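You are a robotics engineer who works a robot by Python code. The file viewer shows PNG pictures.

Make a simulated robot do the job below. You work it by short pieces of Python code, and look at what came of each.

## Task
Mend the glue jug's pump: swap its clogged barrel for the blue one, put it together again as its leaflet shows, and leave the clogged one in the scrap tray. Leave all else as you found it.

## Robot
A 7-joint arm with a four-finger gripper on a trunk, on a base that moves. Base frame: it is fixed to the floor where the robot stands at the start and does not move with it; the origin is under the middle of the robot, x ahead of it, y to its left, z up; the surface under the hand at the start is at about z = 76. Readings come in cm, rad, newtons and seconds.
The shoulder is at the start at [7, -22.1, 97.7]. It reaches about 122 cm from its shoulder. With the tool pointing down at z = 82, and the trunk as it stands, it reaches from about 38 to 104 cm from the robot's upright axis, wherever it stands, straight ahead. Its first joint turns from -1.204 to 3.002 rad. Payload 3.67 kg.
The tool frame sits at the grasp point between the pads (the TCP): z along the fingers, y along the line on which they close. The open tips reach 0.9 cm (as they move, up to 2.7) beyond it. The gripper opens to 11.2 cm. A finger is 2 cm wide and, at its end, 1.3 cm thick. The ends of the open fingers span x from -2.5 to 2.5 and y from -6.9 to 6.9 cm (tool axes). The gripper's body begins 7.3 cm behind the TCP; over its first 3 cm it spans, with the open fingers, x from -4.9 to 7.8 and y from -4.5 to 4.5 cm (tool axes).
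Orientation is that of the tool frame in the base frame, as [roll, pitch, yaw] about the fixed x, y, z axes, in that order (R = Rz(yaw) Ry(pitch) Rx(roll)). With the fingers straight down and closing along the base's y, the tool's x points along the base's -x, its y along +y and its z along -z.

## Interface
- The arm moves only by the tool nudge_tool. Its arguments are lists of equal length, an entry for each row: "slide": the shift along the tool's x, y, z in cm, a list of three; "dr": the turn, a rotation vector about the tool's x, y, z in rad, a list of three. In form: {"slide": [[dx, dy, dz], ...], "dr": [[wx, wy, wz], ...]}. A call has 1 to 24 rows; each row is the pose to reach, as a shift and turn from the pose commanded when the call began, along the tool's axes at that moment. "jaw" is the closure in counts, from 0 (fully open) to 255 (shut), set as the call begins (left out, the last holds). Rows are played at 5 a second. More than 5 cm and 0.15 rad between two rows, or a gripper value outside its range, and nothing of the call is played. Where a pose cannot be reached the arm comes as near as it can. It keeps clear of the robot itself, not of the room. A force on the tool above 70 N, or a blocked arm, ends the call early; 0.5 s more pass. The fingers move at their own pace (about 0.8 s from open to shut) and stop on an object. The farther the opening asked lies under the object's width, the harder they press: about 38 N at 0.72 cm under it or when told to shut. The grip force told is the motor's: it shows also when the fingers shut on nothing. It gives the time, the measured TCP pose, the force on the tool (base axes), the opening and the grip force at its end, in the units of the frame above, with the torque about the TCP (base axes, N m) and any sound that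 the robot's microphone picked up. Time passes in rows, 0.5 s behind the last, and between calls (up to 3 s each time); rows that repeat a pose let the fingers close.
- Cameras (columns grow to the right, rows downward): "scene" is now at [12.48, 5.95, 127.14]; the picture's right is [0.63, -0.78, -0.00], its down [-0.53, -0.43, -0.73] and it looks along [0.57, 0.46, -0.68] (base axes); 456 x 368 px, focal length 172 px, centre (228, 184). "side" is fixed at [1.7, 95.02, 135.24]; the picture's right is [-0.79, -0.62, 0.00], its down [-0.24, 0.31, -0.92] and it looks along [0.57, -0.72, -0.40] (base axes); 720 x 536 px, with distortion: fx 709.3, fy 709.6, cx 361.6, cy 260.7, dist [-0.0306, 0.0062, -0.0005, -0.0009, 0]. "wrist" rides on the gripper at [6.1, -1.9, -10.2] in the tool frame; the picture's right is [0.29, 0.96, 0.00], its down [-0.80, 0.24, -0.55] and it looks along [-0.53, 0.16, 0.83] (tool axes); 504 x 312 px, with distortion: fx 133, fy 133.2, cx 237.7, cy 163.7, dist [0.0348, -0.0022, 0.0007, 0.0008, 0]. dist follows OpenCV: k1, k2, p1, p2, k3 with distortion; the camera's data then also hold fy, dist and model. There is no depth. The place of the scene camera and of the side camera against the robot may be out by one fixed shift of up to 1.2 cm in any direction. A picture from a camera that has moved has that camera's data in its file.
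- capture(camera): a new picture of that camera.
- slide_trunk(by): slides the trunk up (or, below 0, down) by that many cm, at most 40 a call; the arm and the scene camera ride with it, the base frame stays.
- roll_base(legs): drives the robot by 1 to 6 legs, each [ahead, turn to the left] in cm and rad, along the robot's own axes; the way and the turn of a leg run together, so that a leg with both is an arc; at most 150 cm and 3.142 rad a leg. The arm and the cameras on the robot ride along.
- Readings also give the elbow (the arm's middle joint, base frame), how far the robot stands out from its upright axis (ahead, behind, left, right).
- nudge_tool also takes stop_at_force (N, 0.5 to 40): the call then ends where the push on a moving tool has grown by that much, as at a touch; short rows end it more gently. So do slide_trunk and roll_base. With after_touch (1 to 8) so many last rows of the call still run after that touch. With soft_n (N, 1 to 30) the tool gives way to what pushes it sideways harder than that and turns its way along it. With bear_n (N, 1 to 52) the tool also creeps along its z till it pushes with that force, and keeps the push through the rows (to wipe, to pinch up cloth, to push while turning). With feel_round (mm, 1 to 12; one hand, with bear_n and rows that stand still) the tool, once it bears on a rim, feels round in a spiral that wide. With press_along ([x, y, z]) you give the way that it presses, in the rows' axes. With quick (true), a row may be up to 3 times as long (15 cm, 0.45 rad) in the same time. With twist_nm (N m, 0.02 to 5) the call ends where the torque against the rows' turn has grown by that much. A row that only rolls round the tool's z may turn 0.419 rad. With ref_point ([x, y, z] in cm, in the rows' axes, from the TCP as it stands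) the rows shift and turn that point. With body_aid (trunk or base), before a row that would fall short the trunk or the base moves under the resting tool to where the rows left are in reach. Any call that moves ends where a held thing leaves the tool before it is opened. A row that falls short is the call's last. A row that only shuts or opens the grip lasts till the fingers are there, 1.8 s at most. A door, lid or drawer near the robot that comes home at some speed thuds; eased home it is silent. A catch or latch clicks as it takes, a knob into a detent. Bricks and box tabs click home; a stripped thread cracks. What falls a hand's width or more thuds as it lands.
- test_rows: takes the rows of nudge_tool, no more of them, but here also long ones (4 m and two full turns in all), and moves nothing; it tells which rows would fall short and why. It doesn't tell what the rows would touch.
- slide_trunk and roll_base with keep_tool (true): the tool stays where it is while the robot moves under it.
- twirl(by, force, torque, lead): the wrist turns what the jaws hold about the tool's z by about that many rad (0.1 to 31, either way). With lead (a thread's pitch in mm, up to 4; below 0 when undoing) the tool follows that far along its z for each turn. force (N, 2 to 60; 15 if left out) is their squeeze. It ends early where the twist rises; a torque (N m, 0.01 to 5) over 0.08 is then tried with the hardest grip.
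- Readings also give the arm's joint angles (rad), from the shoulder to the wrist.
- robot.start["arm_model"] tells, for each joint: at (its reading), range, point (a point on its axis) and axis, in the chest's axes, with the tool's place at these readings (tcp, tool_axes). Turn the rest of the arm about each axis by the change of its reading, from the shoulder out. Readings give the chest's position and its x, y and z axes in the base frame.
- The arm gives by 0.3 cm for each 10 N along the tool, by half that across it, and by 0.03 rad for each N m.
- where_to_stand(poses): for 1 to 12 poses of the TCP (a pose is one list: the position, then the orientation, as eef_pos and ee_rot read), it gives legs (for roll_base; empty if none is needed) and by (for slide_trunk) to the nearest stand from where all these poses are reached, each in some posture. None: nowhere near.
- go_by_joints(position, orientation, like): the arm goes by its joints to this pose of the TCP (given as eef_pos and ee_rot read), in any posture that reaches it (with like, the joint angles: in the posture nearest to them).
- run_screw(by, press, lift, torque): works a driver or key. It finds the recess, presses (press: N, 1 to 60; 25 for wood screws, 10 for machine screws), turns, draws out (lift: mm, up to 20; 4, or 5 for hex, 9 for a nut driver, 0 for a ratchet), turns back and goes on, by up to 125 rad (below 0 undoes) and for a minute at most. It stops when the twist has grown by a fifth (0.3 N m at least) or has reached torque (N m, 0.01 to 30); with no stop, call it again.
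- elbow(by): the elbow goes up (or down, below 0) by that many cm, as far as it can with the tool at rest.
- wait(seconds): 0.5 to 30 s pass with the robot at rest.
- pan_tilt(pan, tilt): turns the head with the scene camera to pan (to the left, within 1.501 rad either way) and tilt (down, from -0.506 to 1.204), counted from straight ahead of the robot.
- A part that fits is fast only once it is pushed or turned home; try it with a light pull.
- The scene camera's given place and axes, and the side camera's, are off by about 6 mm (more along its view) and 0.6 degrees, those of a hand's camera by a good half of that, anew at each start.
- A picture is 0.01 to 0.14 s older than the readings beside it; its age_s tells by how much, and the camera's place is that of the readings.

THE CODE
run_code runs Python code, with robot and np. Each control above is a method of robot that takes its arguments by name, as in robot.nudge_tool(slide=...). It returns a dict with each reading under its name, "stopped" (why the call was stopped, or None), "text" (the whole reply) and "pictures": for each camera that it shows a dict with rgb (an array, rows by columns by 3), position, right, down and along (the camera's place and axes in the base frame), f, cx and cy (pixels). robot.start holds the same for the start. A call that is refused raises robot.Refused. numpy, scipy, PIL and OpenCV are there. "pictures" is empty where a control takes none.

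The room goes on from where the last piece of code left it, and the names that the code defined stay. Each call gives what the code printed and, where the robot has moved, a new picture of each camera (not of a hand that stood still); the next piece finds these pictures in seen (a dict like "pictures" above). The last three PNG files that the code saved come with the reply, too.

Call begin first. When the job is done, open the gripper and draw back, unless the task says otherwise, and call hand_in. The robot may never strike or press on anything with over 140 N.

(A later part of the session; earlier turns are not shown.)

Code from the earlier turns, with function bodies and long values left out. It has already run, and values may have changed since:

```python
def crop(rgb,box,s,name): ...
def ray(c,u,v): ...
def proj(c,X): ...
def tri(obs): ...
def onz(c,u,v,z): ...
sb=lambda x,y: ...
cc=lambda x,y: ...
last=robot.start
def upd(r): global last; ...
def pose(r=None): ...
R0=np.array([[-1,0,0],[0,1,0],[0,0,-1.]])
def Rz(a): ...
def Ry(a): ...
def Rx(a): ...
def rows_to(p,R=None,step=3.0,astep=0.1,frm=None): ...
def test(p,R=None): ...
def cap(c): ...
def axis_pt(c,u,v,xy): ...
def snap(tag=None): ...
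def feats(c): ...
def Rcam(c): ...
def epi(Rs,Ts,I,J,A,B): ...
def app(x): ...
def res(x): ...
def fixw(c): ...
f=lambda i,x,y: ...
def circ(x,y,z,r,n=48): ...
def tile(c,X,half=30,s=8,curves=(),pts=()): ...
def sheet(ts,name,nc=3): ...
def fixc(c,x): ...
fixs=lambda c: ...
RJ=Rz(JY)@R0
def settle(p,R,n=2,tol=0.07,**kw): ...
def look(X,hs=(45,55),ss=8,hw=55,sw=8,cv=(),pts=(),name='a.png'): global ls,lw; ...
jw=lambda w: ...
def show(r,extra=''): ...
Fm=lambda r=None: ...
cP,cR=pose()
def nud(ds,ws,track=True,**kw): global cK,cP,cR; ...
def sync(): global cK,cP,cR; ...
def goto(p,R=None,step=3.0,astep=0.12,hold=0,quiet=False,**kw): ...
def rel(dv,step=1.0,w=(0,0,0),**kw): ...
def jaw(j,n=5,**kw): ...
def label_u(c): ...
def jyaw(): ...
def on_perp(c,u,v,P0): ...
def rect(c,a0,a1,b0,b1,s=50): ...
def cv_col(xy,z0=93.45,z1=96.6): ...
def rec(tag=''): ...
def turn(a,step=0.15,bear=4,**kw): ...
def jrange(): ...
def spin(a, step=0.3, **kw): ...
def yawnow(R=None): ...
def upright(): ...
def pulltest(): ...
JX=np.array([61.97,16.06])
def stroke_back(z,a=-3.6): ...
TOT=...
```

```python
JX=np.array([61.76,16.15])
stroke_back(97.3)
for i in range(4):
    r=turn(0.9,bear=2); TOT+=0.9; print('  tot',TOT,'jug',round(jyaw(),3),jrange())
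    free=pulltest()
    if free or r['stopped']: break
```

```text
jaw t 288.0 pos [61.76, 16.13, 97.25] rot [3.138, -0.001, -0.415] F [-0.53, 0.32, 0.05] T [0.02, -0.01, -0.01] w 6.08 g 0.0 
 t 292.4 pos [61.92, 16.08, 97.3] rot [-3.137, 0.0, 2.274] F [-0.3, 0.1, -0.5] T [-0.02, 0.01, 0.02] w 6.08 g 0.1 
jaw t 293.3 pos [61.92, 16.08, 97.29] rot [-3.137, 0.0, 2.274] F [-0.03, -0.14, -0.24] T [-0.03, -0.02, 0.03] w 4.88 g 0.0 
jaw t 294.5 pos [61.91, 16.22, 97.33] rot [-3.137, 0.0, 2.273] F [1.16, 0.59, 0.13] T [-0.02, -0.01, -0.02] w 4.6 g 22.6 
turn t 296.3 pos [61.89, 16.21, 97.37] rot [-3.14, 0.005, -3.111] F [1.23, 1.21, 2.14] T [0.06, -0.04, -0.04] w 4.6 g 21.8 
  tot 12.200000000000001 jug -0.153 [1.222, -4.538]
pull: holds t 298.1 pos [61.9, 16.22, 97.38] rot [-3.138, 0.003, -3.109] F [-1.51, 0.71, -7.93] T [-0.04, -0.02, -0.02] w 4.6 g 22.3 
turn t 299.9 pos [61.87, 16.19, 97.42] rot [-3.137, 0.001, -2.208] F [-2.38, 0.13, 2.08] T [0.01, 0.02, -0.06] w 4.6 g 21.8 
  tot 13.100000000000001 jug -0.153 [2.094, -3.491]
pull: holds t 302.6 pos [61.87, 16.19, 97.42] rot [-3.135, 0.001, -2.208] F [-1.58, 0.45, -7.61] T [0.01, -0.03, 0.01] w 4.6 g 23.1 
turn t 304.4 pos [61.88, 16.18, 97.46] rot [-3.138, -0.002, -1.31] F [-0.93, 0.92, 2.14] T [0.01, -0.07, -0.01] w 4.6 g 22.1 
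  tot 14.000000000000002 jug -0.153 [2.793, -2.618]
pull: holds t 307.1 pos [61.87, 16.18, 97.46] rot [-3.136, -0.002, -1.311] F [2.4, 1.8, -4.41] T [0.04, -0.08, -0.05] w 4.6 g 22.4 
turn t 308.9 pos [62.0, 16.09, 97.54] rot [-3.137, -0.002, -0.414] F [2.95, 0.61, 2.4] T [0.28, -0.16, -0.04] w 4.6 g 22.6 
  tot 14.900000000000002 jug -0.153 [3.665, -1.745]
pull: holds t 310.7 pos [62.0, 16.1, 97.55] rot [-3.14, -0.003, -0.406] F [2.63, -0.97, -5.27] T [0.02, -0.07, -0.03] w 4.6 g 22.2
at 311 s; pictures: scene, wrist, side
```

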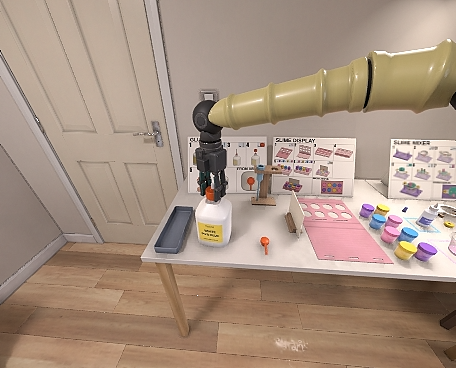

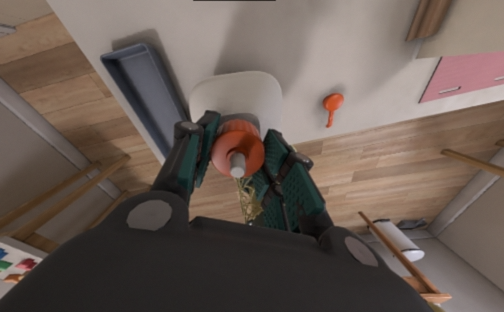

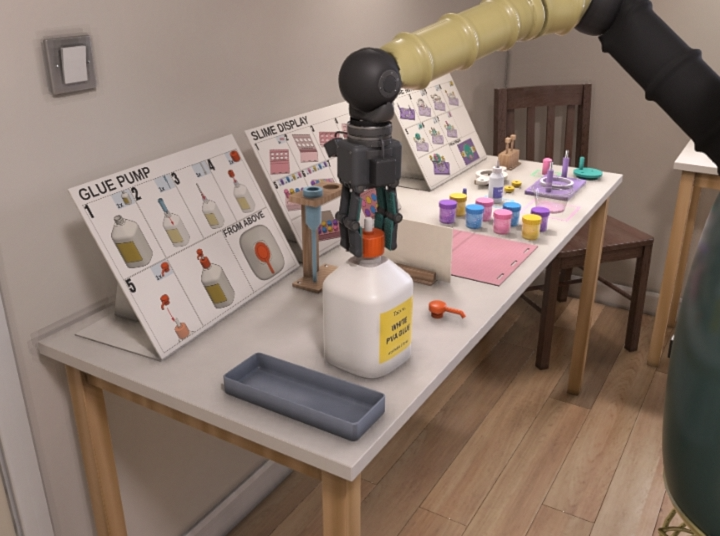

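```python
JX=np.array([61.88,16.17])
stroke_back(97.5)
for i in range(4):
    r=turn(0.9,bear=2); TOT+=0.9; print('  tot',TOT,'jug',round(jyaw(),3),jrange())
    free=pulltest()
    if free or r['stopped']: break
bk=look((*JX,96),hs=(35,45),ss=10,hw=45,sw=10,name='a.png')
```

```text
jaw t 312.4 pos [61.83, 16.2, 97.53] rot [-3.138, -0.003, -0.406] F [0.73, -0.58, -0.25] T [-0.01, 0.0, 0.03] w 5.99 g 0.1 
 t 316.8 pos [61.9, 16.22, 97.81] rot [-3.137, -0.001, 2.274] F [0.3, -0.3, 0.0] T [0.01, -0.01, -0.02] w 5.99 g 0.0 
jaw t 317.8 pos [61.91, 16.22, 97.79] rot [-3.137, -0.001, 2.274] F [0.01, -0.11, 0.08] T [0.01, -0.03, -0.02] w 4.93 g 0.0 
jaw t 319.0 pos [61.89, 16.19, 97.79] rot [-3.137, -0.001, 2.274] F [-1.82, -0.25, 0.3] T [-0.04, 0.25, 0.0] w 4.58 g 21.6 
turn t 320.8 pos [61.87, 16.17, 97.83] rot [-3.137, 0.001, -3.114] F [-4.26, -0.69, 2.16] T [0.02, -0.02, -0.07] w 4.58 g 22.4 
  tot 15.800000000000002 jug -0.154 [1.222, -4.538]
pull: holds t 322.6 pos [61.88, 16.18, 97.84] rot [-3.137, -0.001, -3.112] F [-3.74, -0.38, -6.67] T [0.04, -0.01, -0.01] w 4.58 g 22.3 
turn t 324.4 pos [61.83, 16.2, 97.63] rot [-3.138, -0.003, -2.211] F [-3.32, -1.28, 2.25] T [0.06, -0.05, -0.04] w 4.58 g 21.8 
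  tot 16.700000000000003 jug -0.153 [2.094, -3.491]
pull: holds t 326.2 pos [61.83, 16.2, 97.63] rot [-3.136, -0.003, -2.211] F [-1.49, 1.08, -8.29] T [-0.01, -0.01, -0.02] w 4.58 g 22.4 
turn t 328.0 pos [61.85, 16.19, 97.67] rot [-3.139, -0.005, -1.306] F [-2.4, 0.9, 1.68] T [0.07, -0.19, -0.05] w 4.58 g 21.9 
  tot 17.6 jug -0.153 [2.967, -2.618]
pull: holds t 330.7 pos [61.86, 16.19, 97.67] rot [-3.139, -0.005, -1.307] F [-2.21, 0.6, -8.26] T [0.11, -0.19, 0.02] w 4.58 g 22.0 
turn t 332.5 pos [61.96, 16.14, 97.74] rot [-3.137, -0.002, -0.41] F [0.91, 0.06, 3.3] T [0.06, -0.01, 0.0] w 4.58 g 22.2 
  tot 18.5 jug -0.153 [3.665, -1.745]
pull: holds t 334.3 pos [61.96, 16.14, 97.75] rot [-3.139, -0.002, -0.41] F [2.36, 1.31, -4.45] T [-0.01, -0.09, -0.01] w 4.58 g 22.4
at 334 s; pictures: scene, wrist, side, a.png
```

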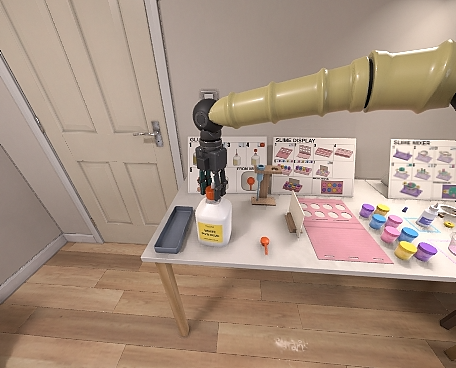

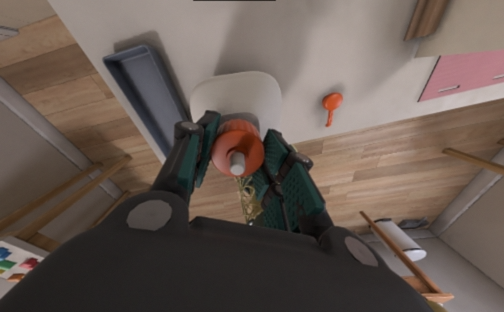

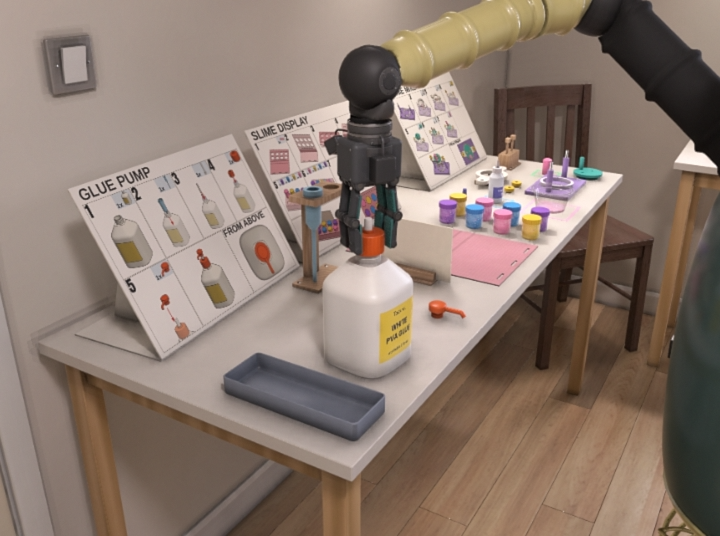

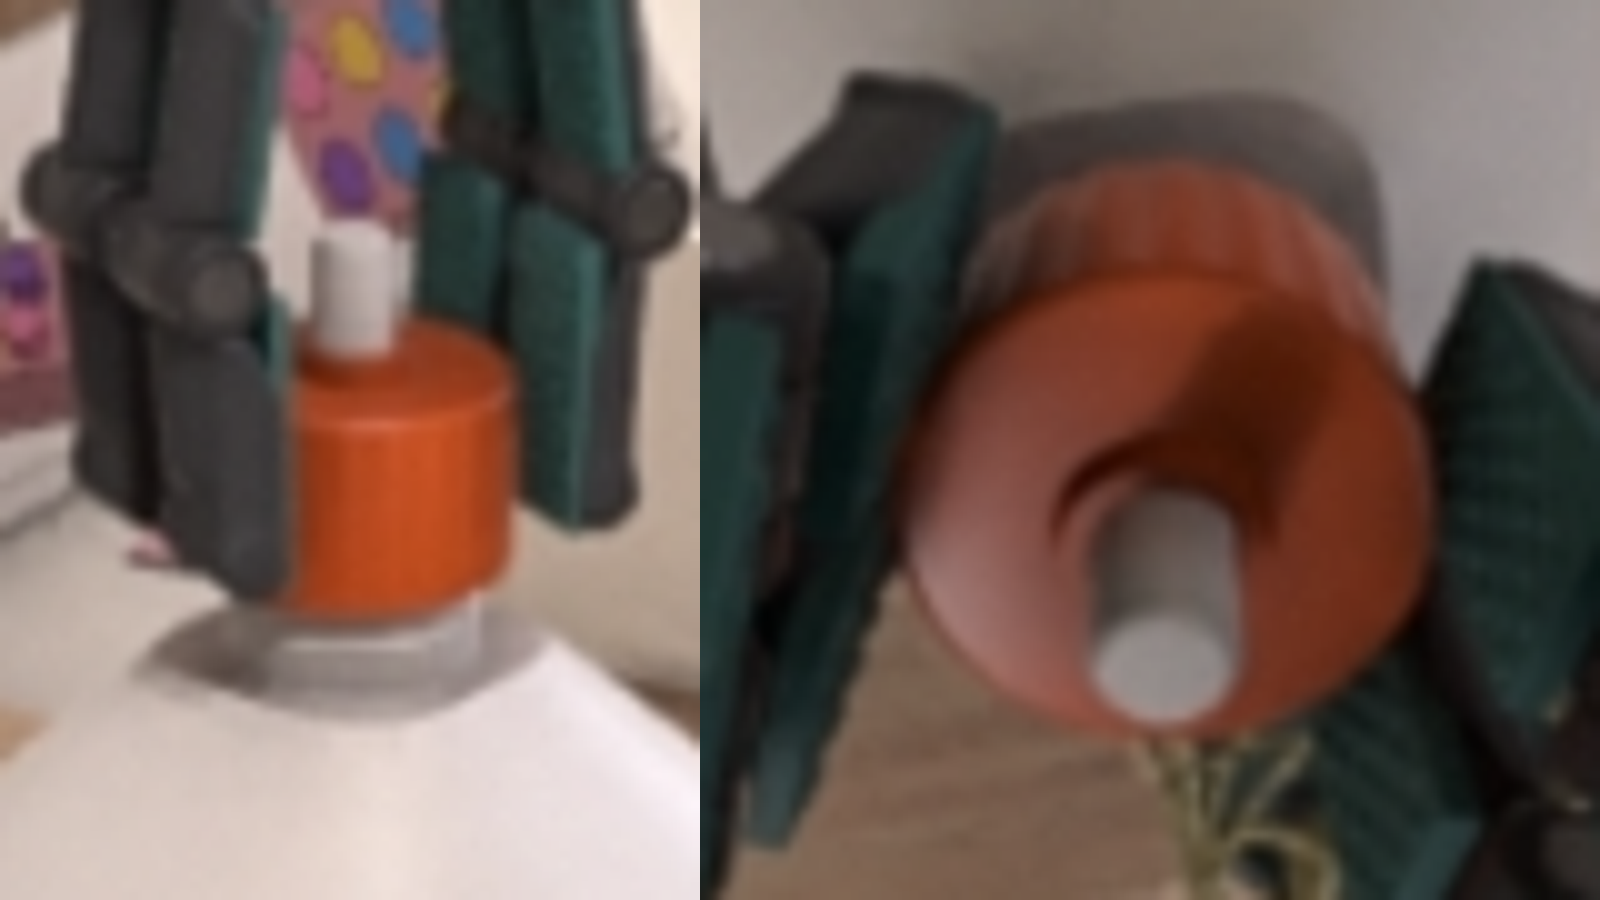

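```python
stroke_back(97.4,a=-3.7); TOT-=2*np.pi
def unscrew(n,da=0.45):
    global TOT
    for i in range(n):
        dz=0.3*da/6.283+np.clip((Fm()[2]+4)*0.02,-0.1,0.12)
        r=nud([[0,0,-dz*k/3] for k in (1,2,3,3,3)],[[0,0,-da*k/3] for k in (1,2,3,3,3)]); TOT+=da
        show(r,'tot %.2f'%TOT)
        if r['stopped'] or (i>2 and Fm()[2]>-1 and r['eef_pos'][2]>zg+0.45): return True
    return False
zg=pose()[0][2]
print(unscrew(8))
```

```text
jaw t 336.0 pos [61.9, 16.14, 97.84] rot [3.14, 0.005, -0.412] F [0.43, 0.45, -0.44] T [0.02, -0.02, 0.02] w 6.01 g 0.1 
 t 340.8 pos [61.8, 16.21, 97.28] rot [-3.141, 0.007, 2.178] F [0.4, -1.0, 0.8] T [0.01, 0.03, 0.01] w 6.01 g 0.1 
jaw t 342.2 pos [61.91, 16.04, 97.29] rot [3.139, -0.001, 2.179] F [0.19, 0.18, -0.16] T [-0.01, -0.03, 0.01] w 4.88 g 0.1 
jaw t 343.4 pos [61.93, 16.04, 97.3] rot [3.139, -0.001, 2.179] F [-0.13, 0.22, 0.47] T [-0.03, -0.02, 0.0] w 4.68 g 29.1 
tot 12.67 t 344.6 pos [61.87, 16.15, 97.47] rot [-3.141, 0.002, 2.625] F [-1.95, -0.31, -0.39] T [0.03, -0.01, 0.0] w 4.68 g 29.8 
tot 13.12 t 345.7 pos [61.99, 16.23, 97.69] rot [-3.141, 0.003, 3.075] F [-0.17, -1.46, -0.31] T [0.0, 0.02, 0.01] w 4.68 g 29.0 
tot 13.57 t 346.9 pos [61.96, 16.14, 97.62] rot [-3.141, 0.003, -2.754] F [-0.13, 0.24, -0.23] T [0.03, 0.01, -0.01] w 4.68 g 29.8 
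tot 14.02 t 348.1 pos [61.85, 16.19, 97.84] rot [-3.14, 0.004, -2.307] F [-0.14, -0.05, 0.0] T [0.01, 0.01, 0.01] w 4.68 g 29.0 
True
at 348 s; pictures: scene, wrist, side
```

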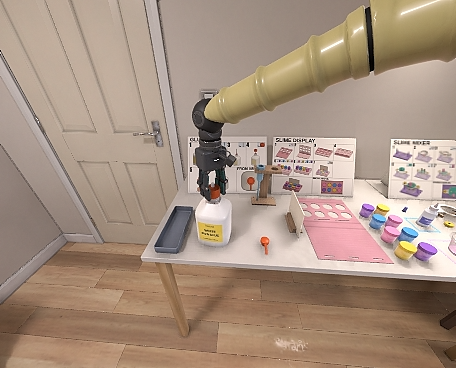

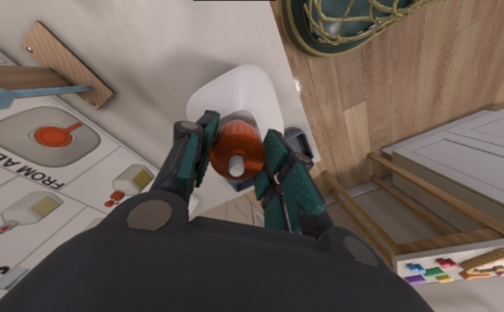

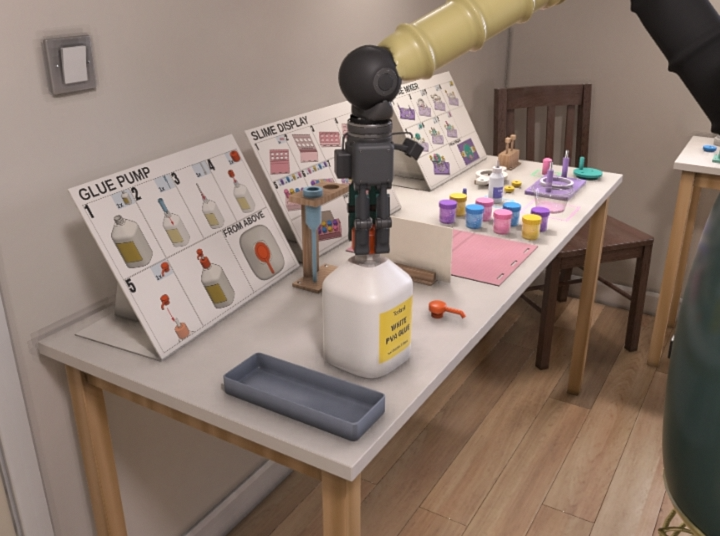

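```python
r=rel((0,0,2.0),step=0.2,stop_at_force=4)
bk=look((*JX,96),hs=(35,45),ss=10,hw=45,sw=10,name='a.png')
if not r['stopped']:
    r=rel((0,0,5.5),step=0.5,stop_at_force=4)
    bk=look((*JX,98),hs=(35,45),ss=10,hw=45,sw=10,name='b.png')
```

```text
t 350.5 pos [61.92, 16.24, 99.9] rot [-3.139, 0.003, -2.308] F [0.2, 0.0, 0.1] T [0.0, -0.01, -0.04] w 4.68 g 29.2 
 t 353.3 pos [61.89, 15.97, 105.17] rot [-3.139, 0.005, -2.308] F [0.4, -0.1, 0.0] T [0.0, 0.02, 0.01] w 4.68 g 28.9
at 353 s; pictures: scene, wrist, side, a.png, b.png
```

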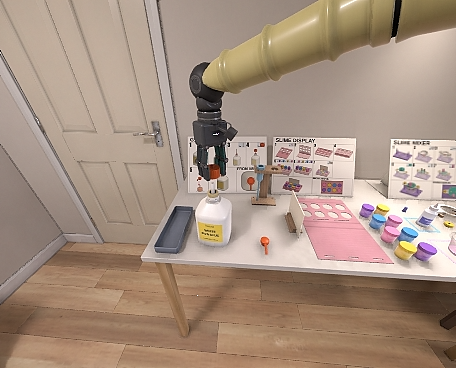

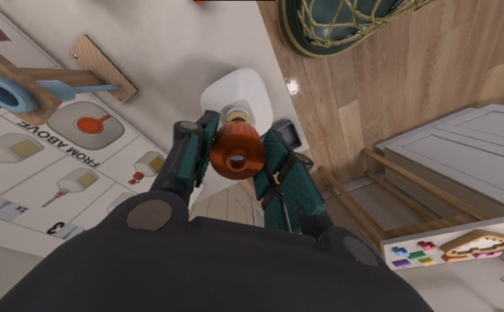

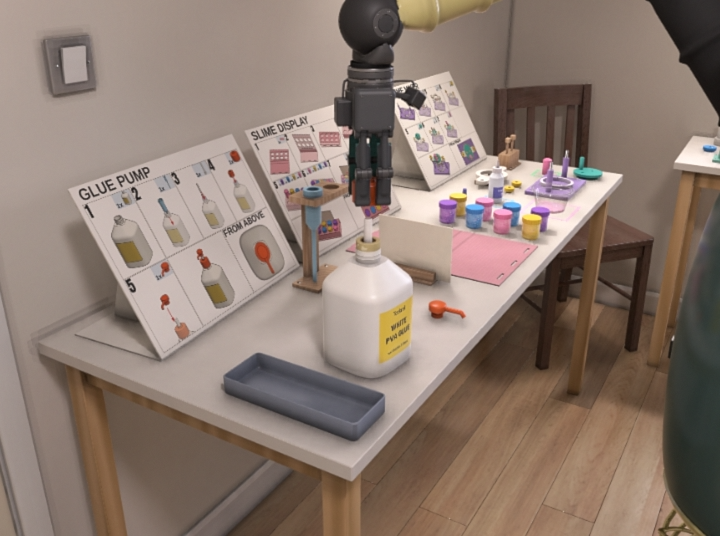

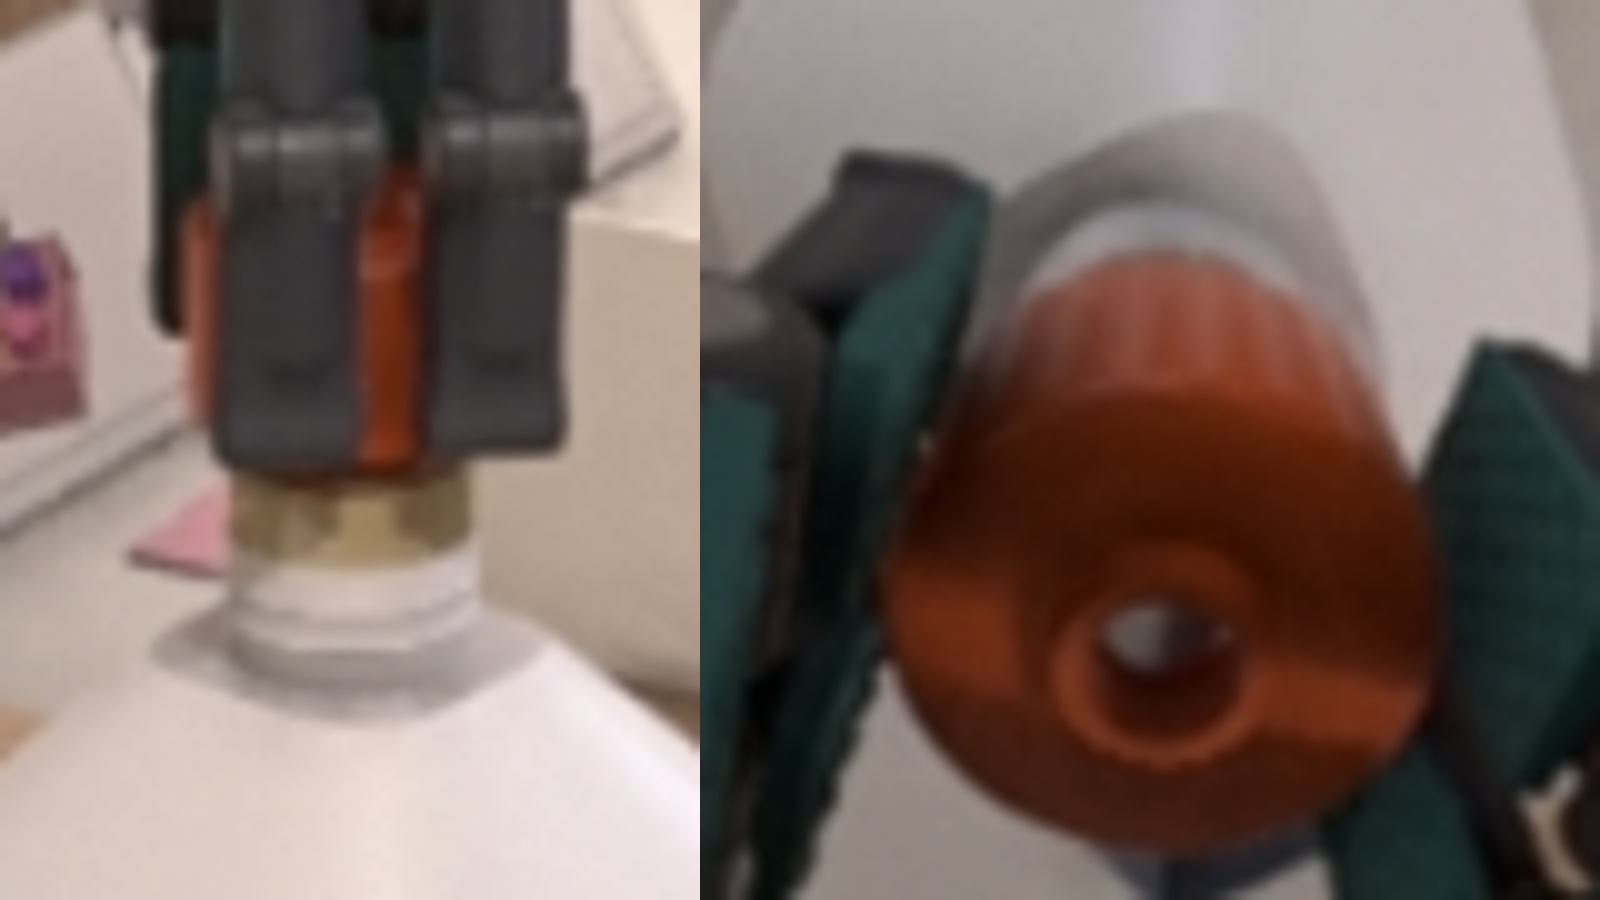

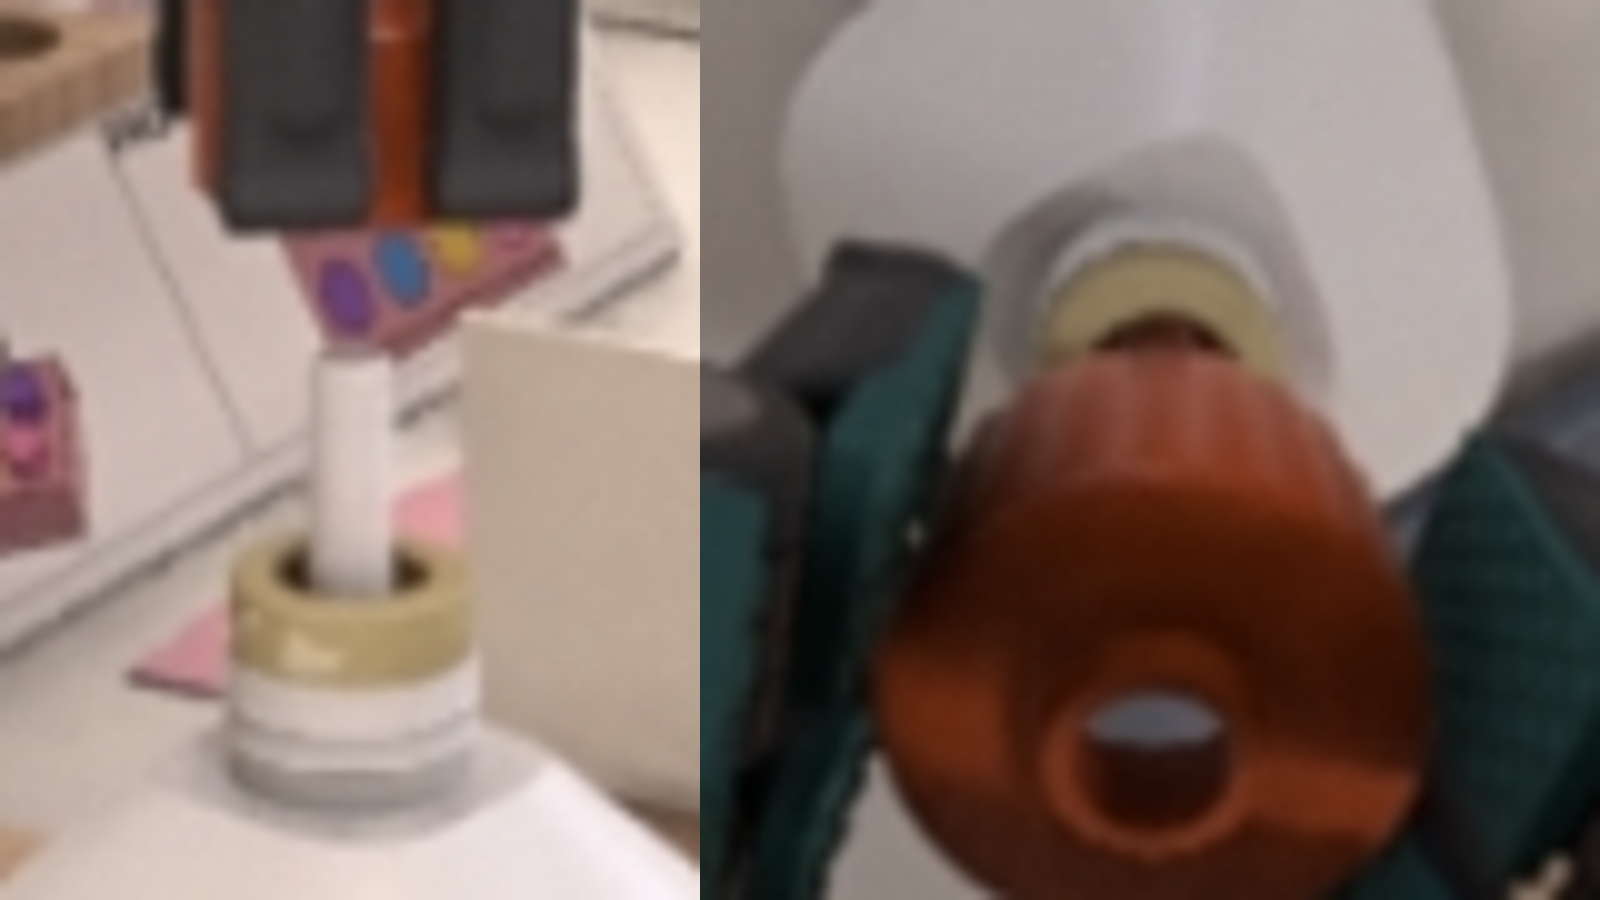

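```python
print('flange top',axis_pt(*bk(352,574),JX)[0],'stem top',axis_pt(*bk(352,360),JX)[0], 'flange bottom front',bk(352,688)[1:])
CP=np.array([69.5,-2.5])
goto((*JX,108),cR,quiet=True); goto((*CP,108),RJ,quiet=True); goto((*CP,84),RJ,step=2.5,quiet=True); goto((*CP,80.6),RJ,step=1,stop_at_force=4)
r=rel((0,0,-2.2),step=0.1,stop_at_force=2.5)
COLPOSE=pose()
```

```text
flange top [61.89 16.18 96.1 ] stem top [61.9  16.18 99.5 ] flange bottom front (np.float64(367.7), np.float64(251.3))
 t 360.1 pos [69.35, -2.38, 80.71] rot [-3.14, -0.001, -3.008] F [-0.2, 0.1, -0.3] T [0.02, -0.01, 0.0] w 4.68 g 29.6 
 t 364.7 pos [69.39, -2.49, 78.97] rot [-3.14, -0.001, -3.008] F [-0.4, -0.3, 1.0] T [0.03, 0.0, -0.04] w 4.68 g 28.7 STOP stopped in row 20: the force on the tool changed by as much as was asked; the commanded pose now lies on the row's line, as far along as the tool got
    > stopped in row 20: the force on the tool changed by as much as was asked; the commanded pose now lies on the row's line, as far along as the tool got
at 365 s; pictures: scene, wrist, side
```

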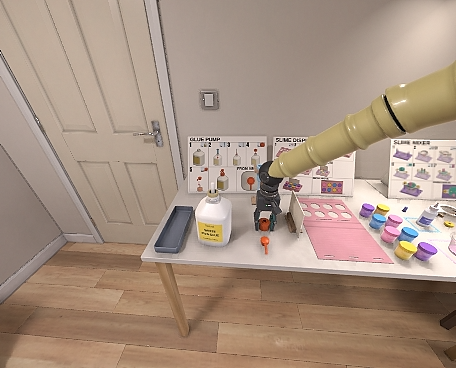

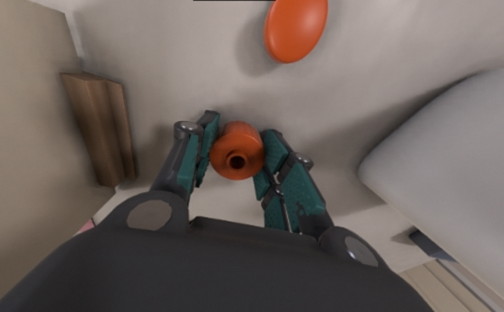

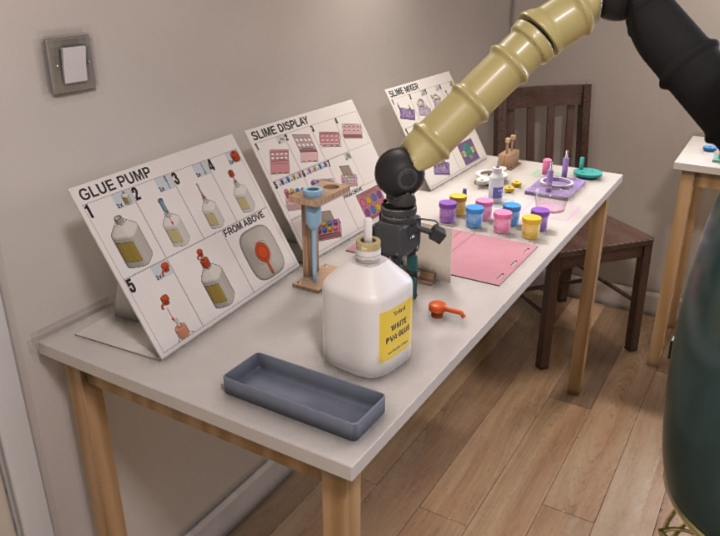

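```python
jaw(jw(5.2),4); jaw(jw(6.2),3)
sync(); goto((*CP,85),RJ,step=1.5,quiet=True); goto((*CP,106),RJ,quiet=True); goto((*JX,104),RJ,hold=1)
def cv_neck(xy): return [circ(*xy,96.1,1.85),circ(*xy,96.1,1.1),circ(*xy,99.5,0.6)]
bk=look((*JX,97),hs=(35,45),ss=10,hw=37,sw=12,cv=cv_neck(JX),name='a.png'); v1=lw
goto((*JX,104),Rz(1.5)@RJ,hold=1)
bk=look((*JX,97),hs=(35,45),ss=10,hw=37,sw=12,cv=cv_neck(JX),name='b.png'); v2=lw
goto((*JX,104),RJ,hold=1)
```

```text
jaw t 366.0 pos [69.41, -2.51, 78.94] rot [-3.14, -0.001, -3.008] F [-0.08, -0.17, 0.2] T [0.03, 0.01, 0.03] w 5.29 g 0.1 
jaw t 367.0 pos [69.43, -2.53, 78.92] rot [-3.14, -0.001, -3.008] F [0.02, -0.15, 0.18] T [-0.02, 0.05, 0.03] w 6.28 g 0.0 
 t 372.4 pos [61.74, 15.9, 104.21] rot [-3.14, -0.001, -3.008] F [1.8, 0.4, -0.1] T [0.02, 0.01, 0.0] w 6.28 g 0.1 
 t 375.5 pos [61.95, 16.2, 104.02] rot [3.14, 0.005, -1.501] F [0.5, -0.3, 0.4] T [0.01, 0.03, 0.04] w 6.28 g 0.1 
 t 378.6 pos [61.93, 16.16, 103.85] rot [3.14, 0.001, -3.004] F [-0.4, 0.3, -0.3] T [-0.03, -0.01, -0.02] w 6.28 g 0.2
at 379 s; pictures: scene, wrist, side, a.png, b.png
```

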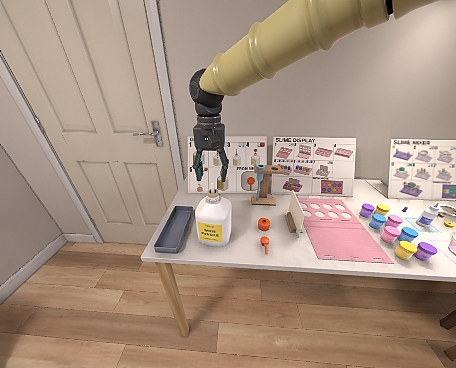

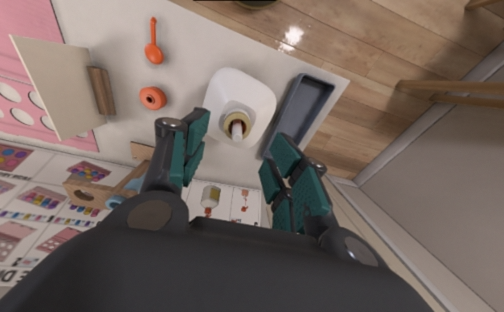

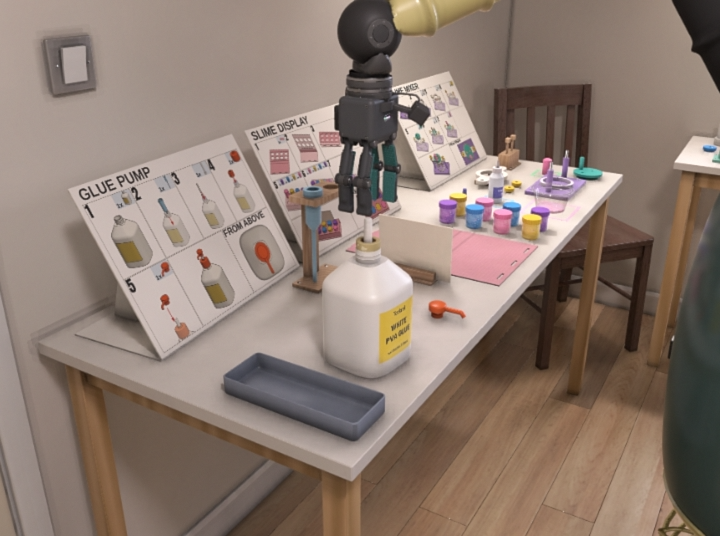

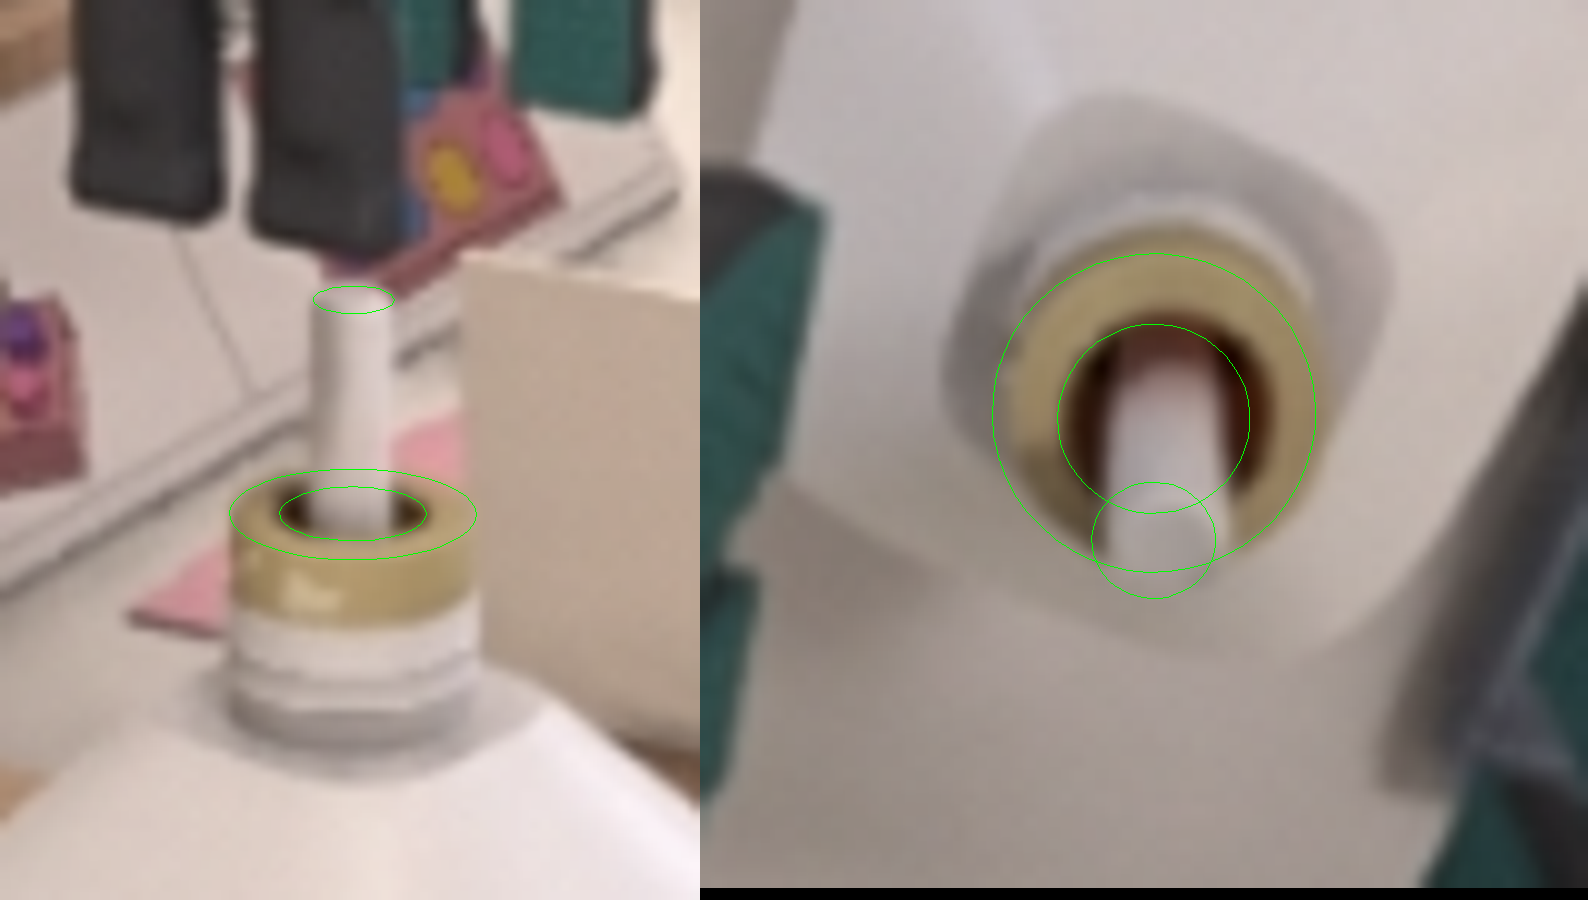

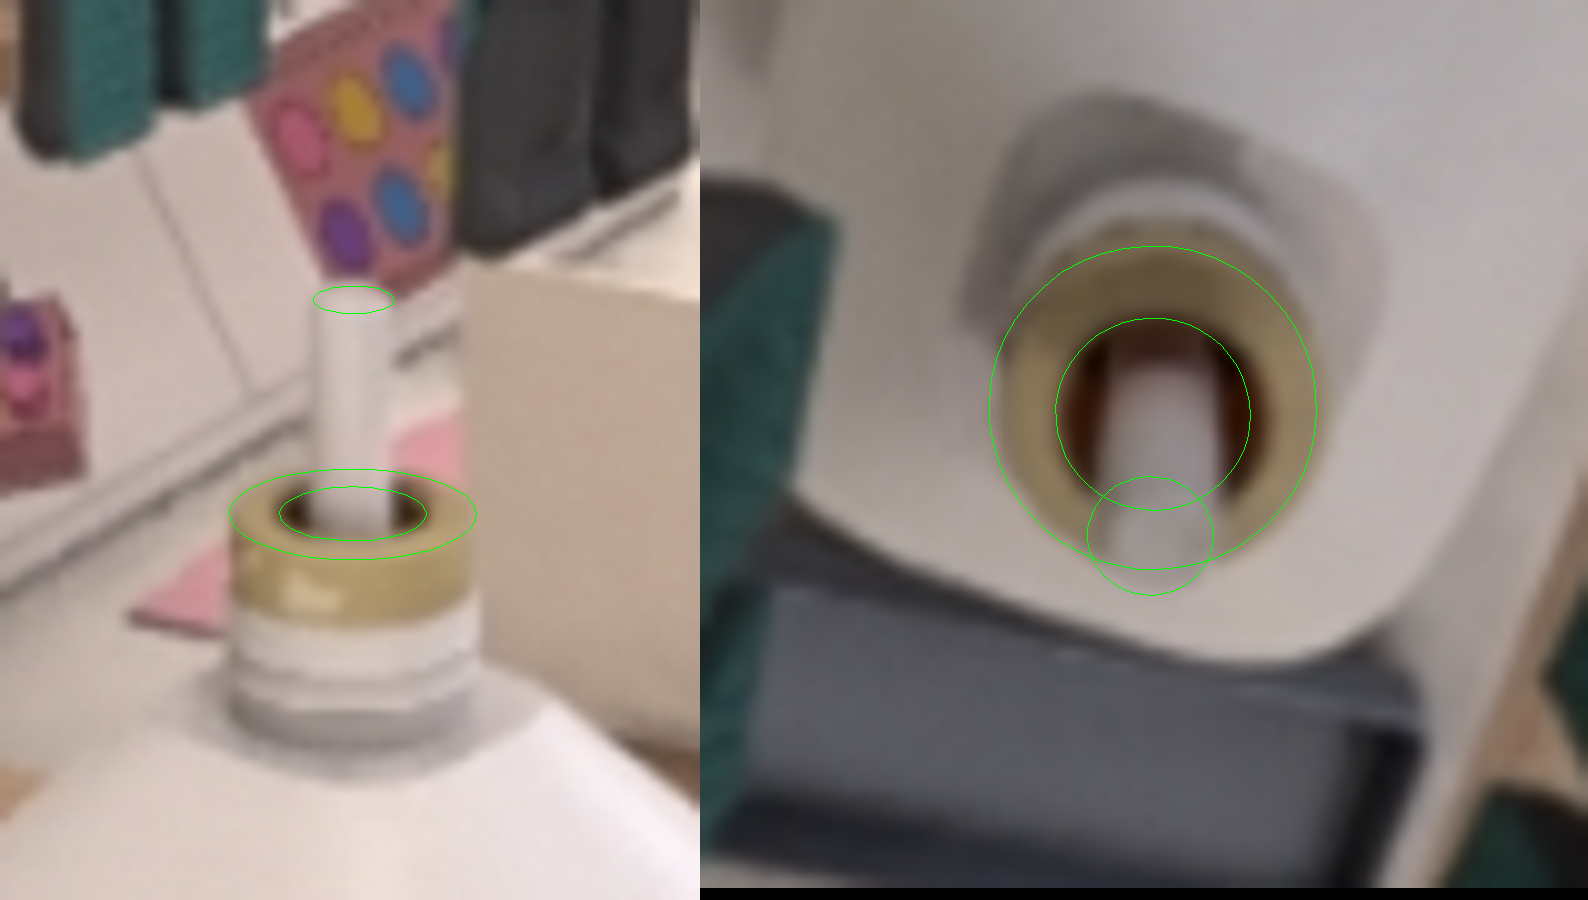

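```python
JX=np.array([61.82,16.20])
goto((*JX,100),RJ,jaw=jw(5.0),hold=1,quiet=True); goto((*JX,97.75),RJ,step=0.6,hold=1,stop_at_force=4)
jaw(jw(4.0),3)
bk=look((*JX,96),hs=(35,45),ss=10,hw=37,sw=12,name='a.png')
jaw(jw(3.0),4)
GOLD=pose()
r=rel((0,0,1.5),step=0.15,stop_at_force=5)
bk=look((*JX,96),hs=(35,45),ss=10,hw=37,sw=12,name='b.png')
```

```text
t 380.9 pos [61.81, 16.14, 97.98] rot [3.14, 0.001, -3.004] F [0.0, 0.8, -0.5] T [-0.02, 0.01, 0.02] w 4.95 g 0.0 
jaw t 381.9 pos [61.85, 16.13, 97.94] rot [3.14, 0.001, -3.004] F [0.02, -0.04, -0.02] T [-0.01, 0.0, 0.01] w 3.98 g 0.1 
jaw t 383.1 pos [61.91, 16.07, 97.85] rot [3.14, 0.001, -3.004] F [-0.03, 0.2, 0.17] T [0.0, -0.02, 0.01] w 3.43 g 18.6 
 t 385.7 pos [61.94, 16.21, 99.36] rot [3.14, 0.001, -3.004] F [0.6, -0.8, -0.8] T [-0.03, 0.0, 0.02] w 3.43 g 18.2
at 386 s; pictures: scene, wrist, side, a.png, b.png
```

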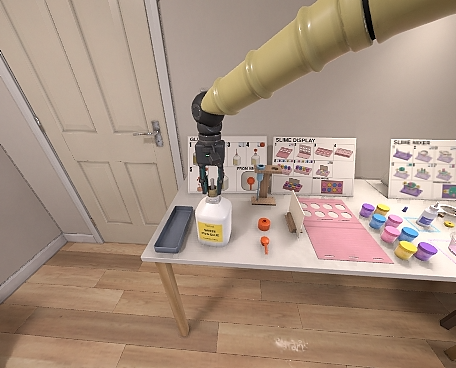

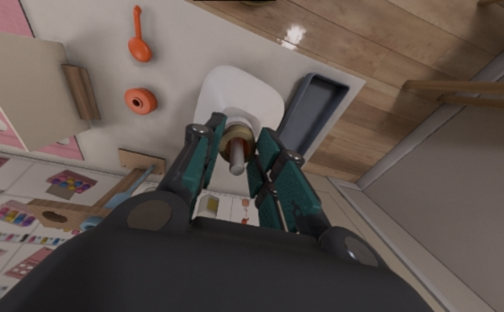

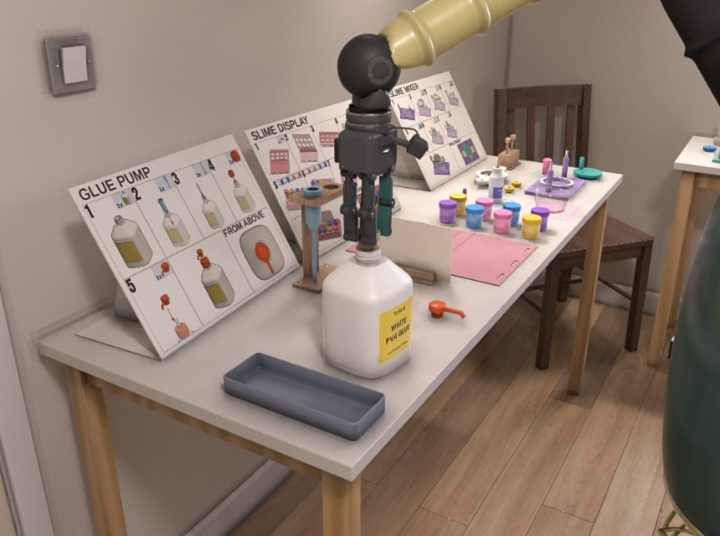

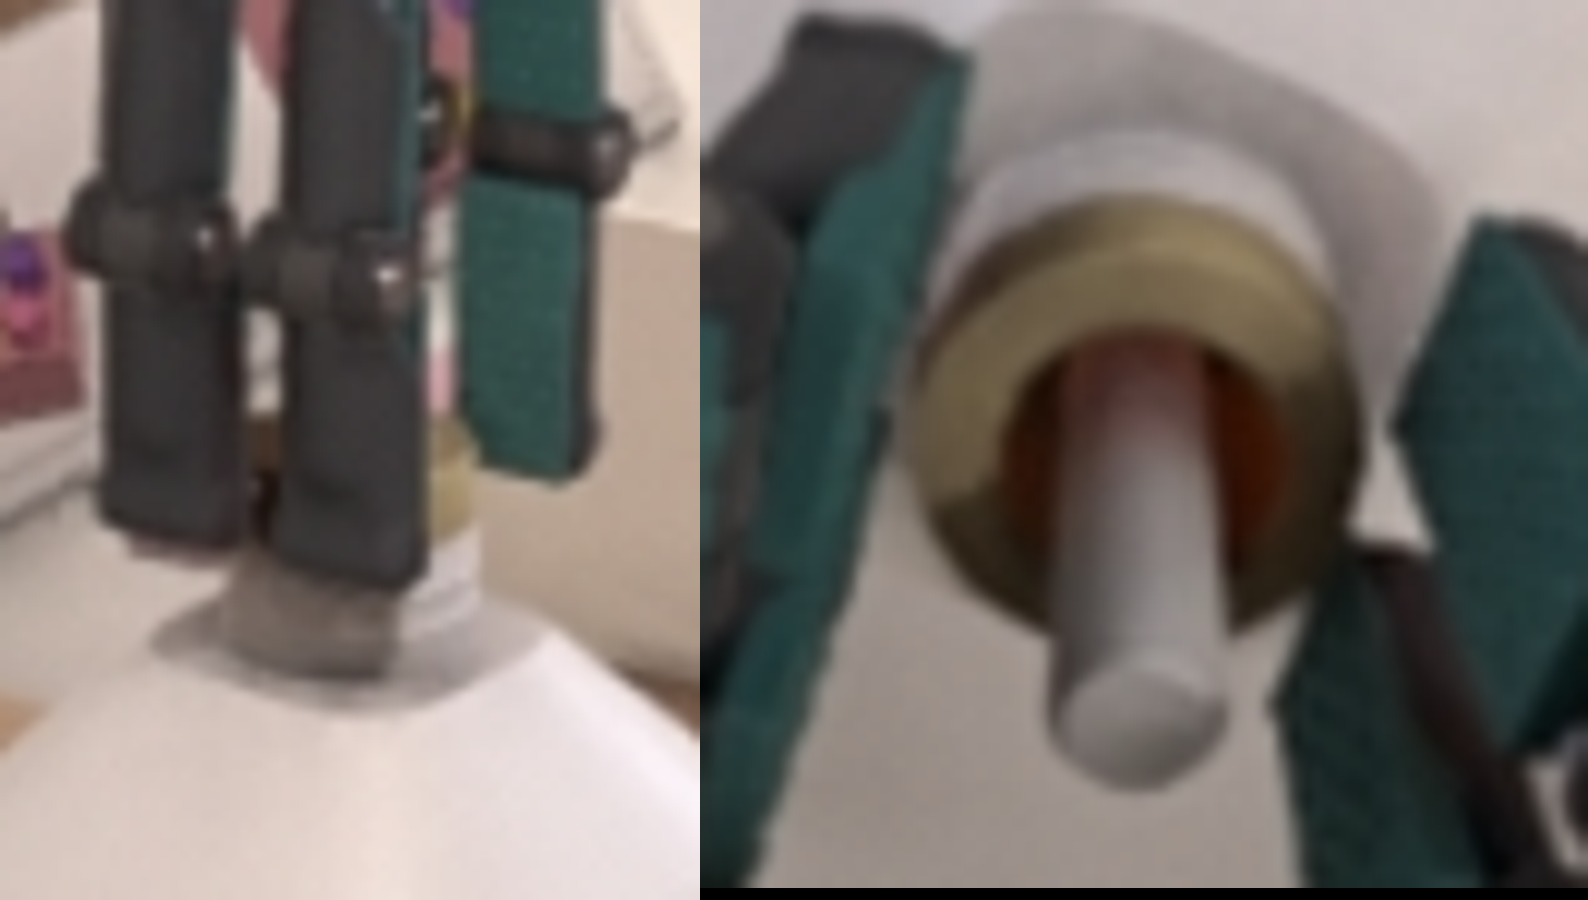

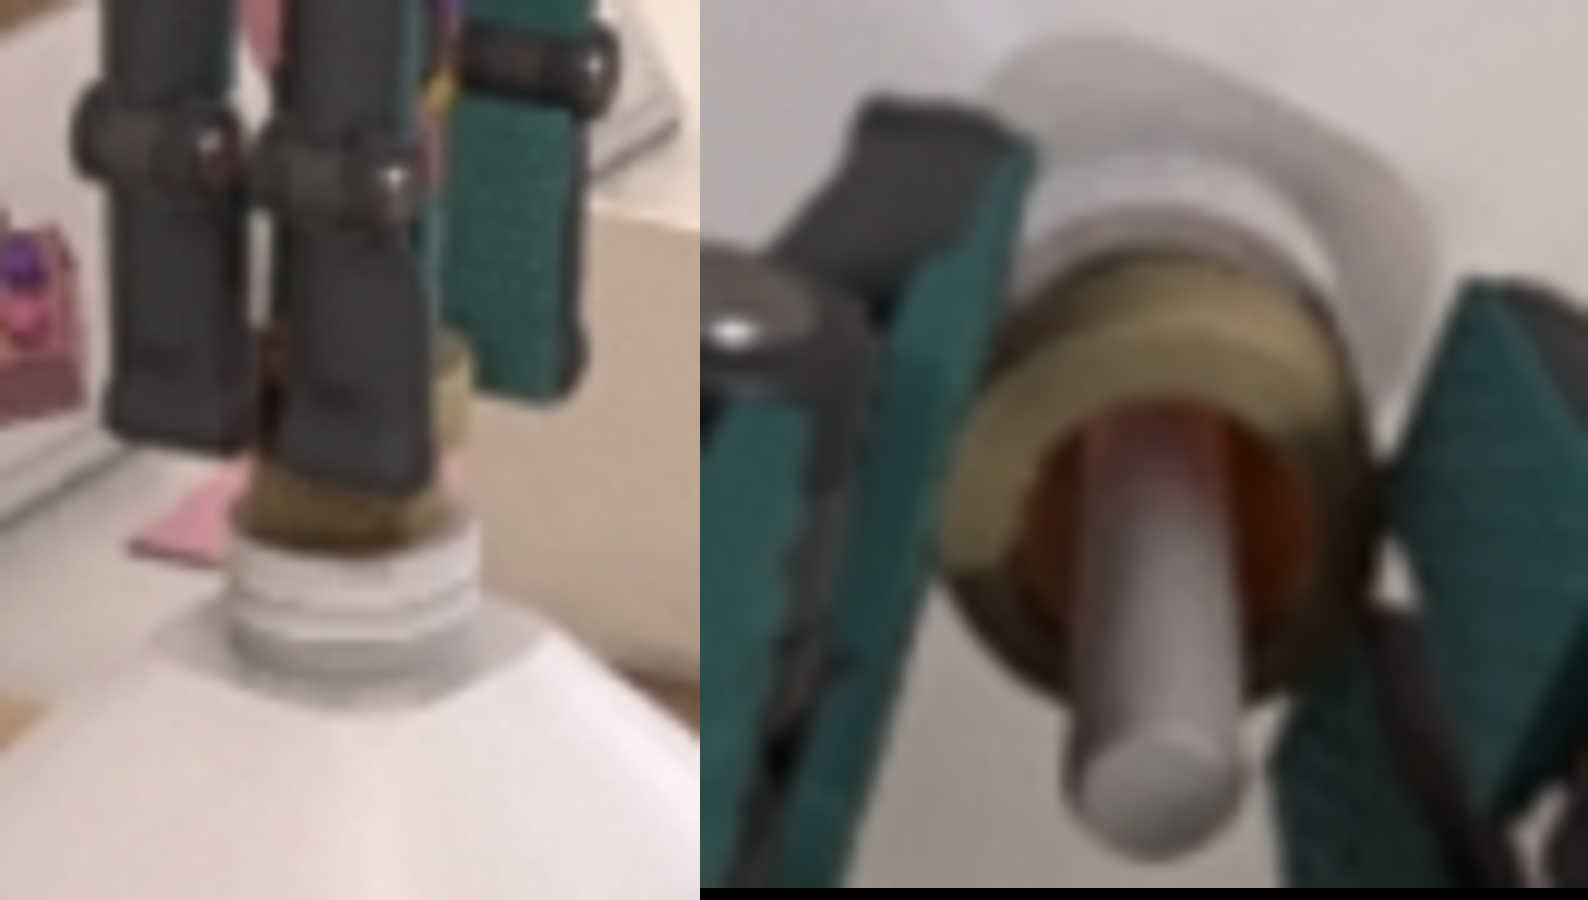

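```python
jaw(jw(2.8),3)
r=rel((0,0,6),step=0.5,stop_at_force=5)
if not r['stopped']: r=goto((cP[0],cP[1],119.5),RJ,step=1.0,hold=2)
print(last['joint angles'],last['elbow'])
bk=look((*JX,106),hs=(40,100),ss=5,hw=50,sw=10,name='a.png')
```

```text
jaw t 386.7 pos [61.88, 16.21, 99.23] rot [3.14, 0.001, -3.004] F [0.12, 0.01, -0.2] T [0.01, -0.02, -0.01] w 3.43 g 22.8 
 t 389.7 pos [61.98, 16.08, 105.23] rot [3.139, -0.001, -3.004] F [-0.4, 0.6, -0.8] T [0.01, 0.0, 0.0] w 3.43 g 22.8 
 t 393.3 pos [61.92, 16.06, 119.43] rot [3.14, -0.001, -3.004] F [-0.25, 0.31, -0.41] T [0.0, 0.01, 0.02] w 3.43 g 22.6 
[2.667, 0.056, 0.97, 1.435, -0.417, -1.475, 0.81] [32.73, -22.3, 142.54]
at 393 s; pictures: scene, wrist, side, a.png
```

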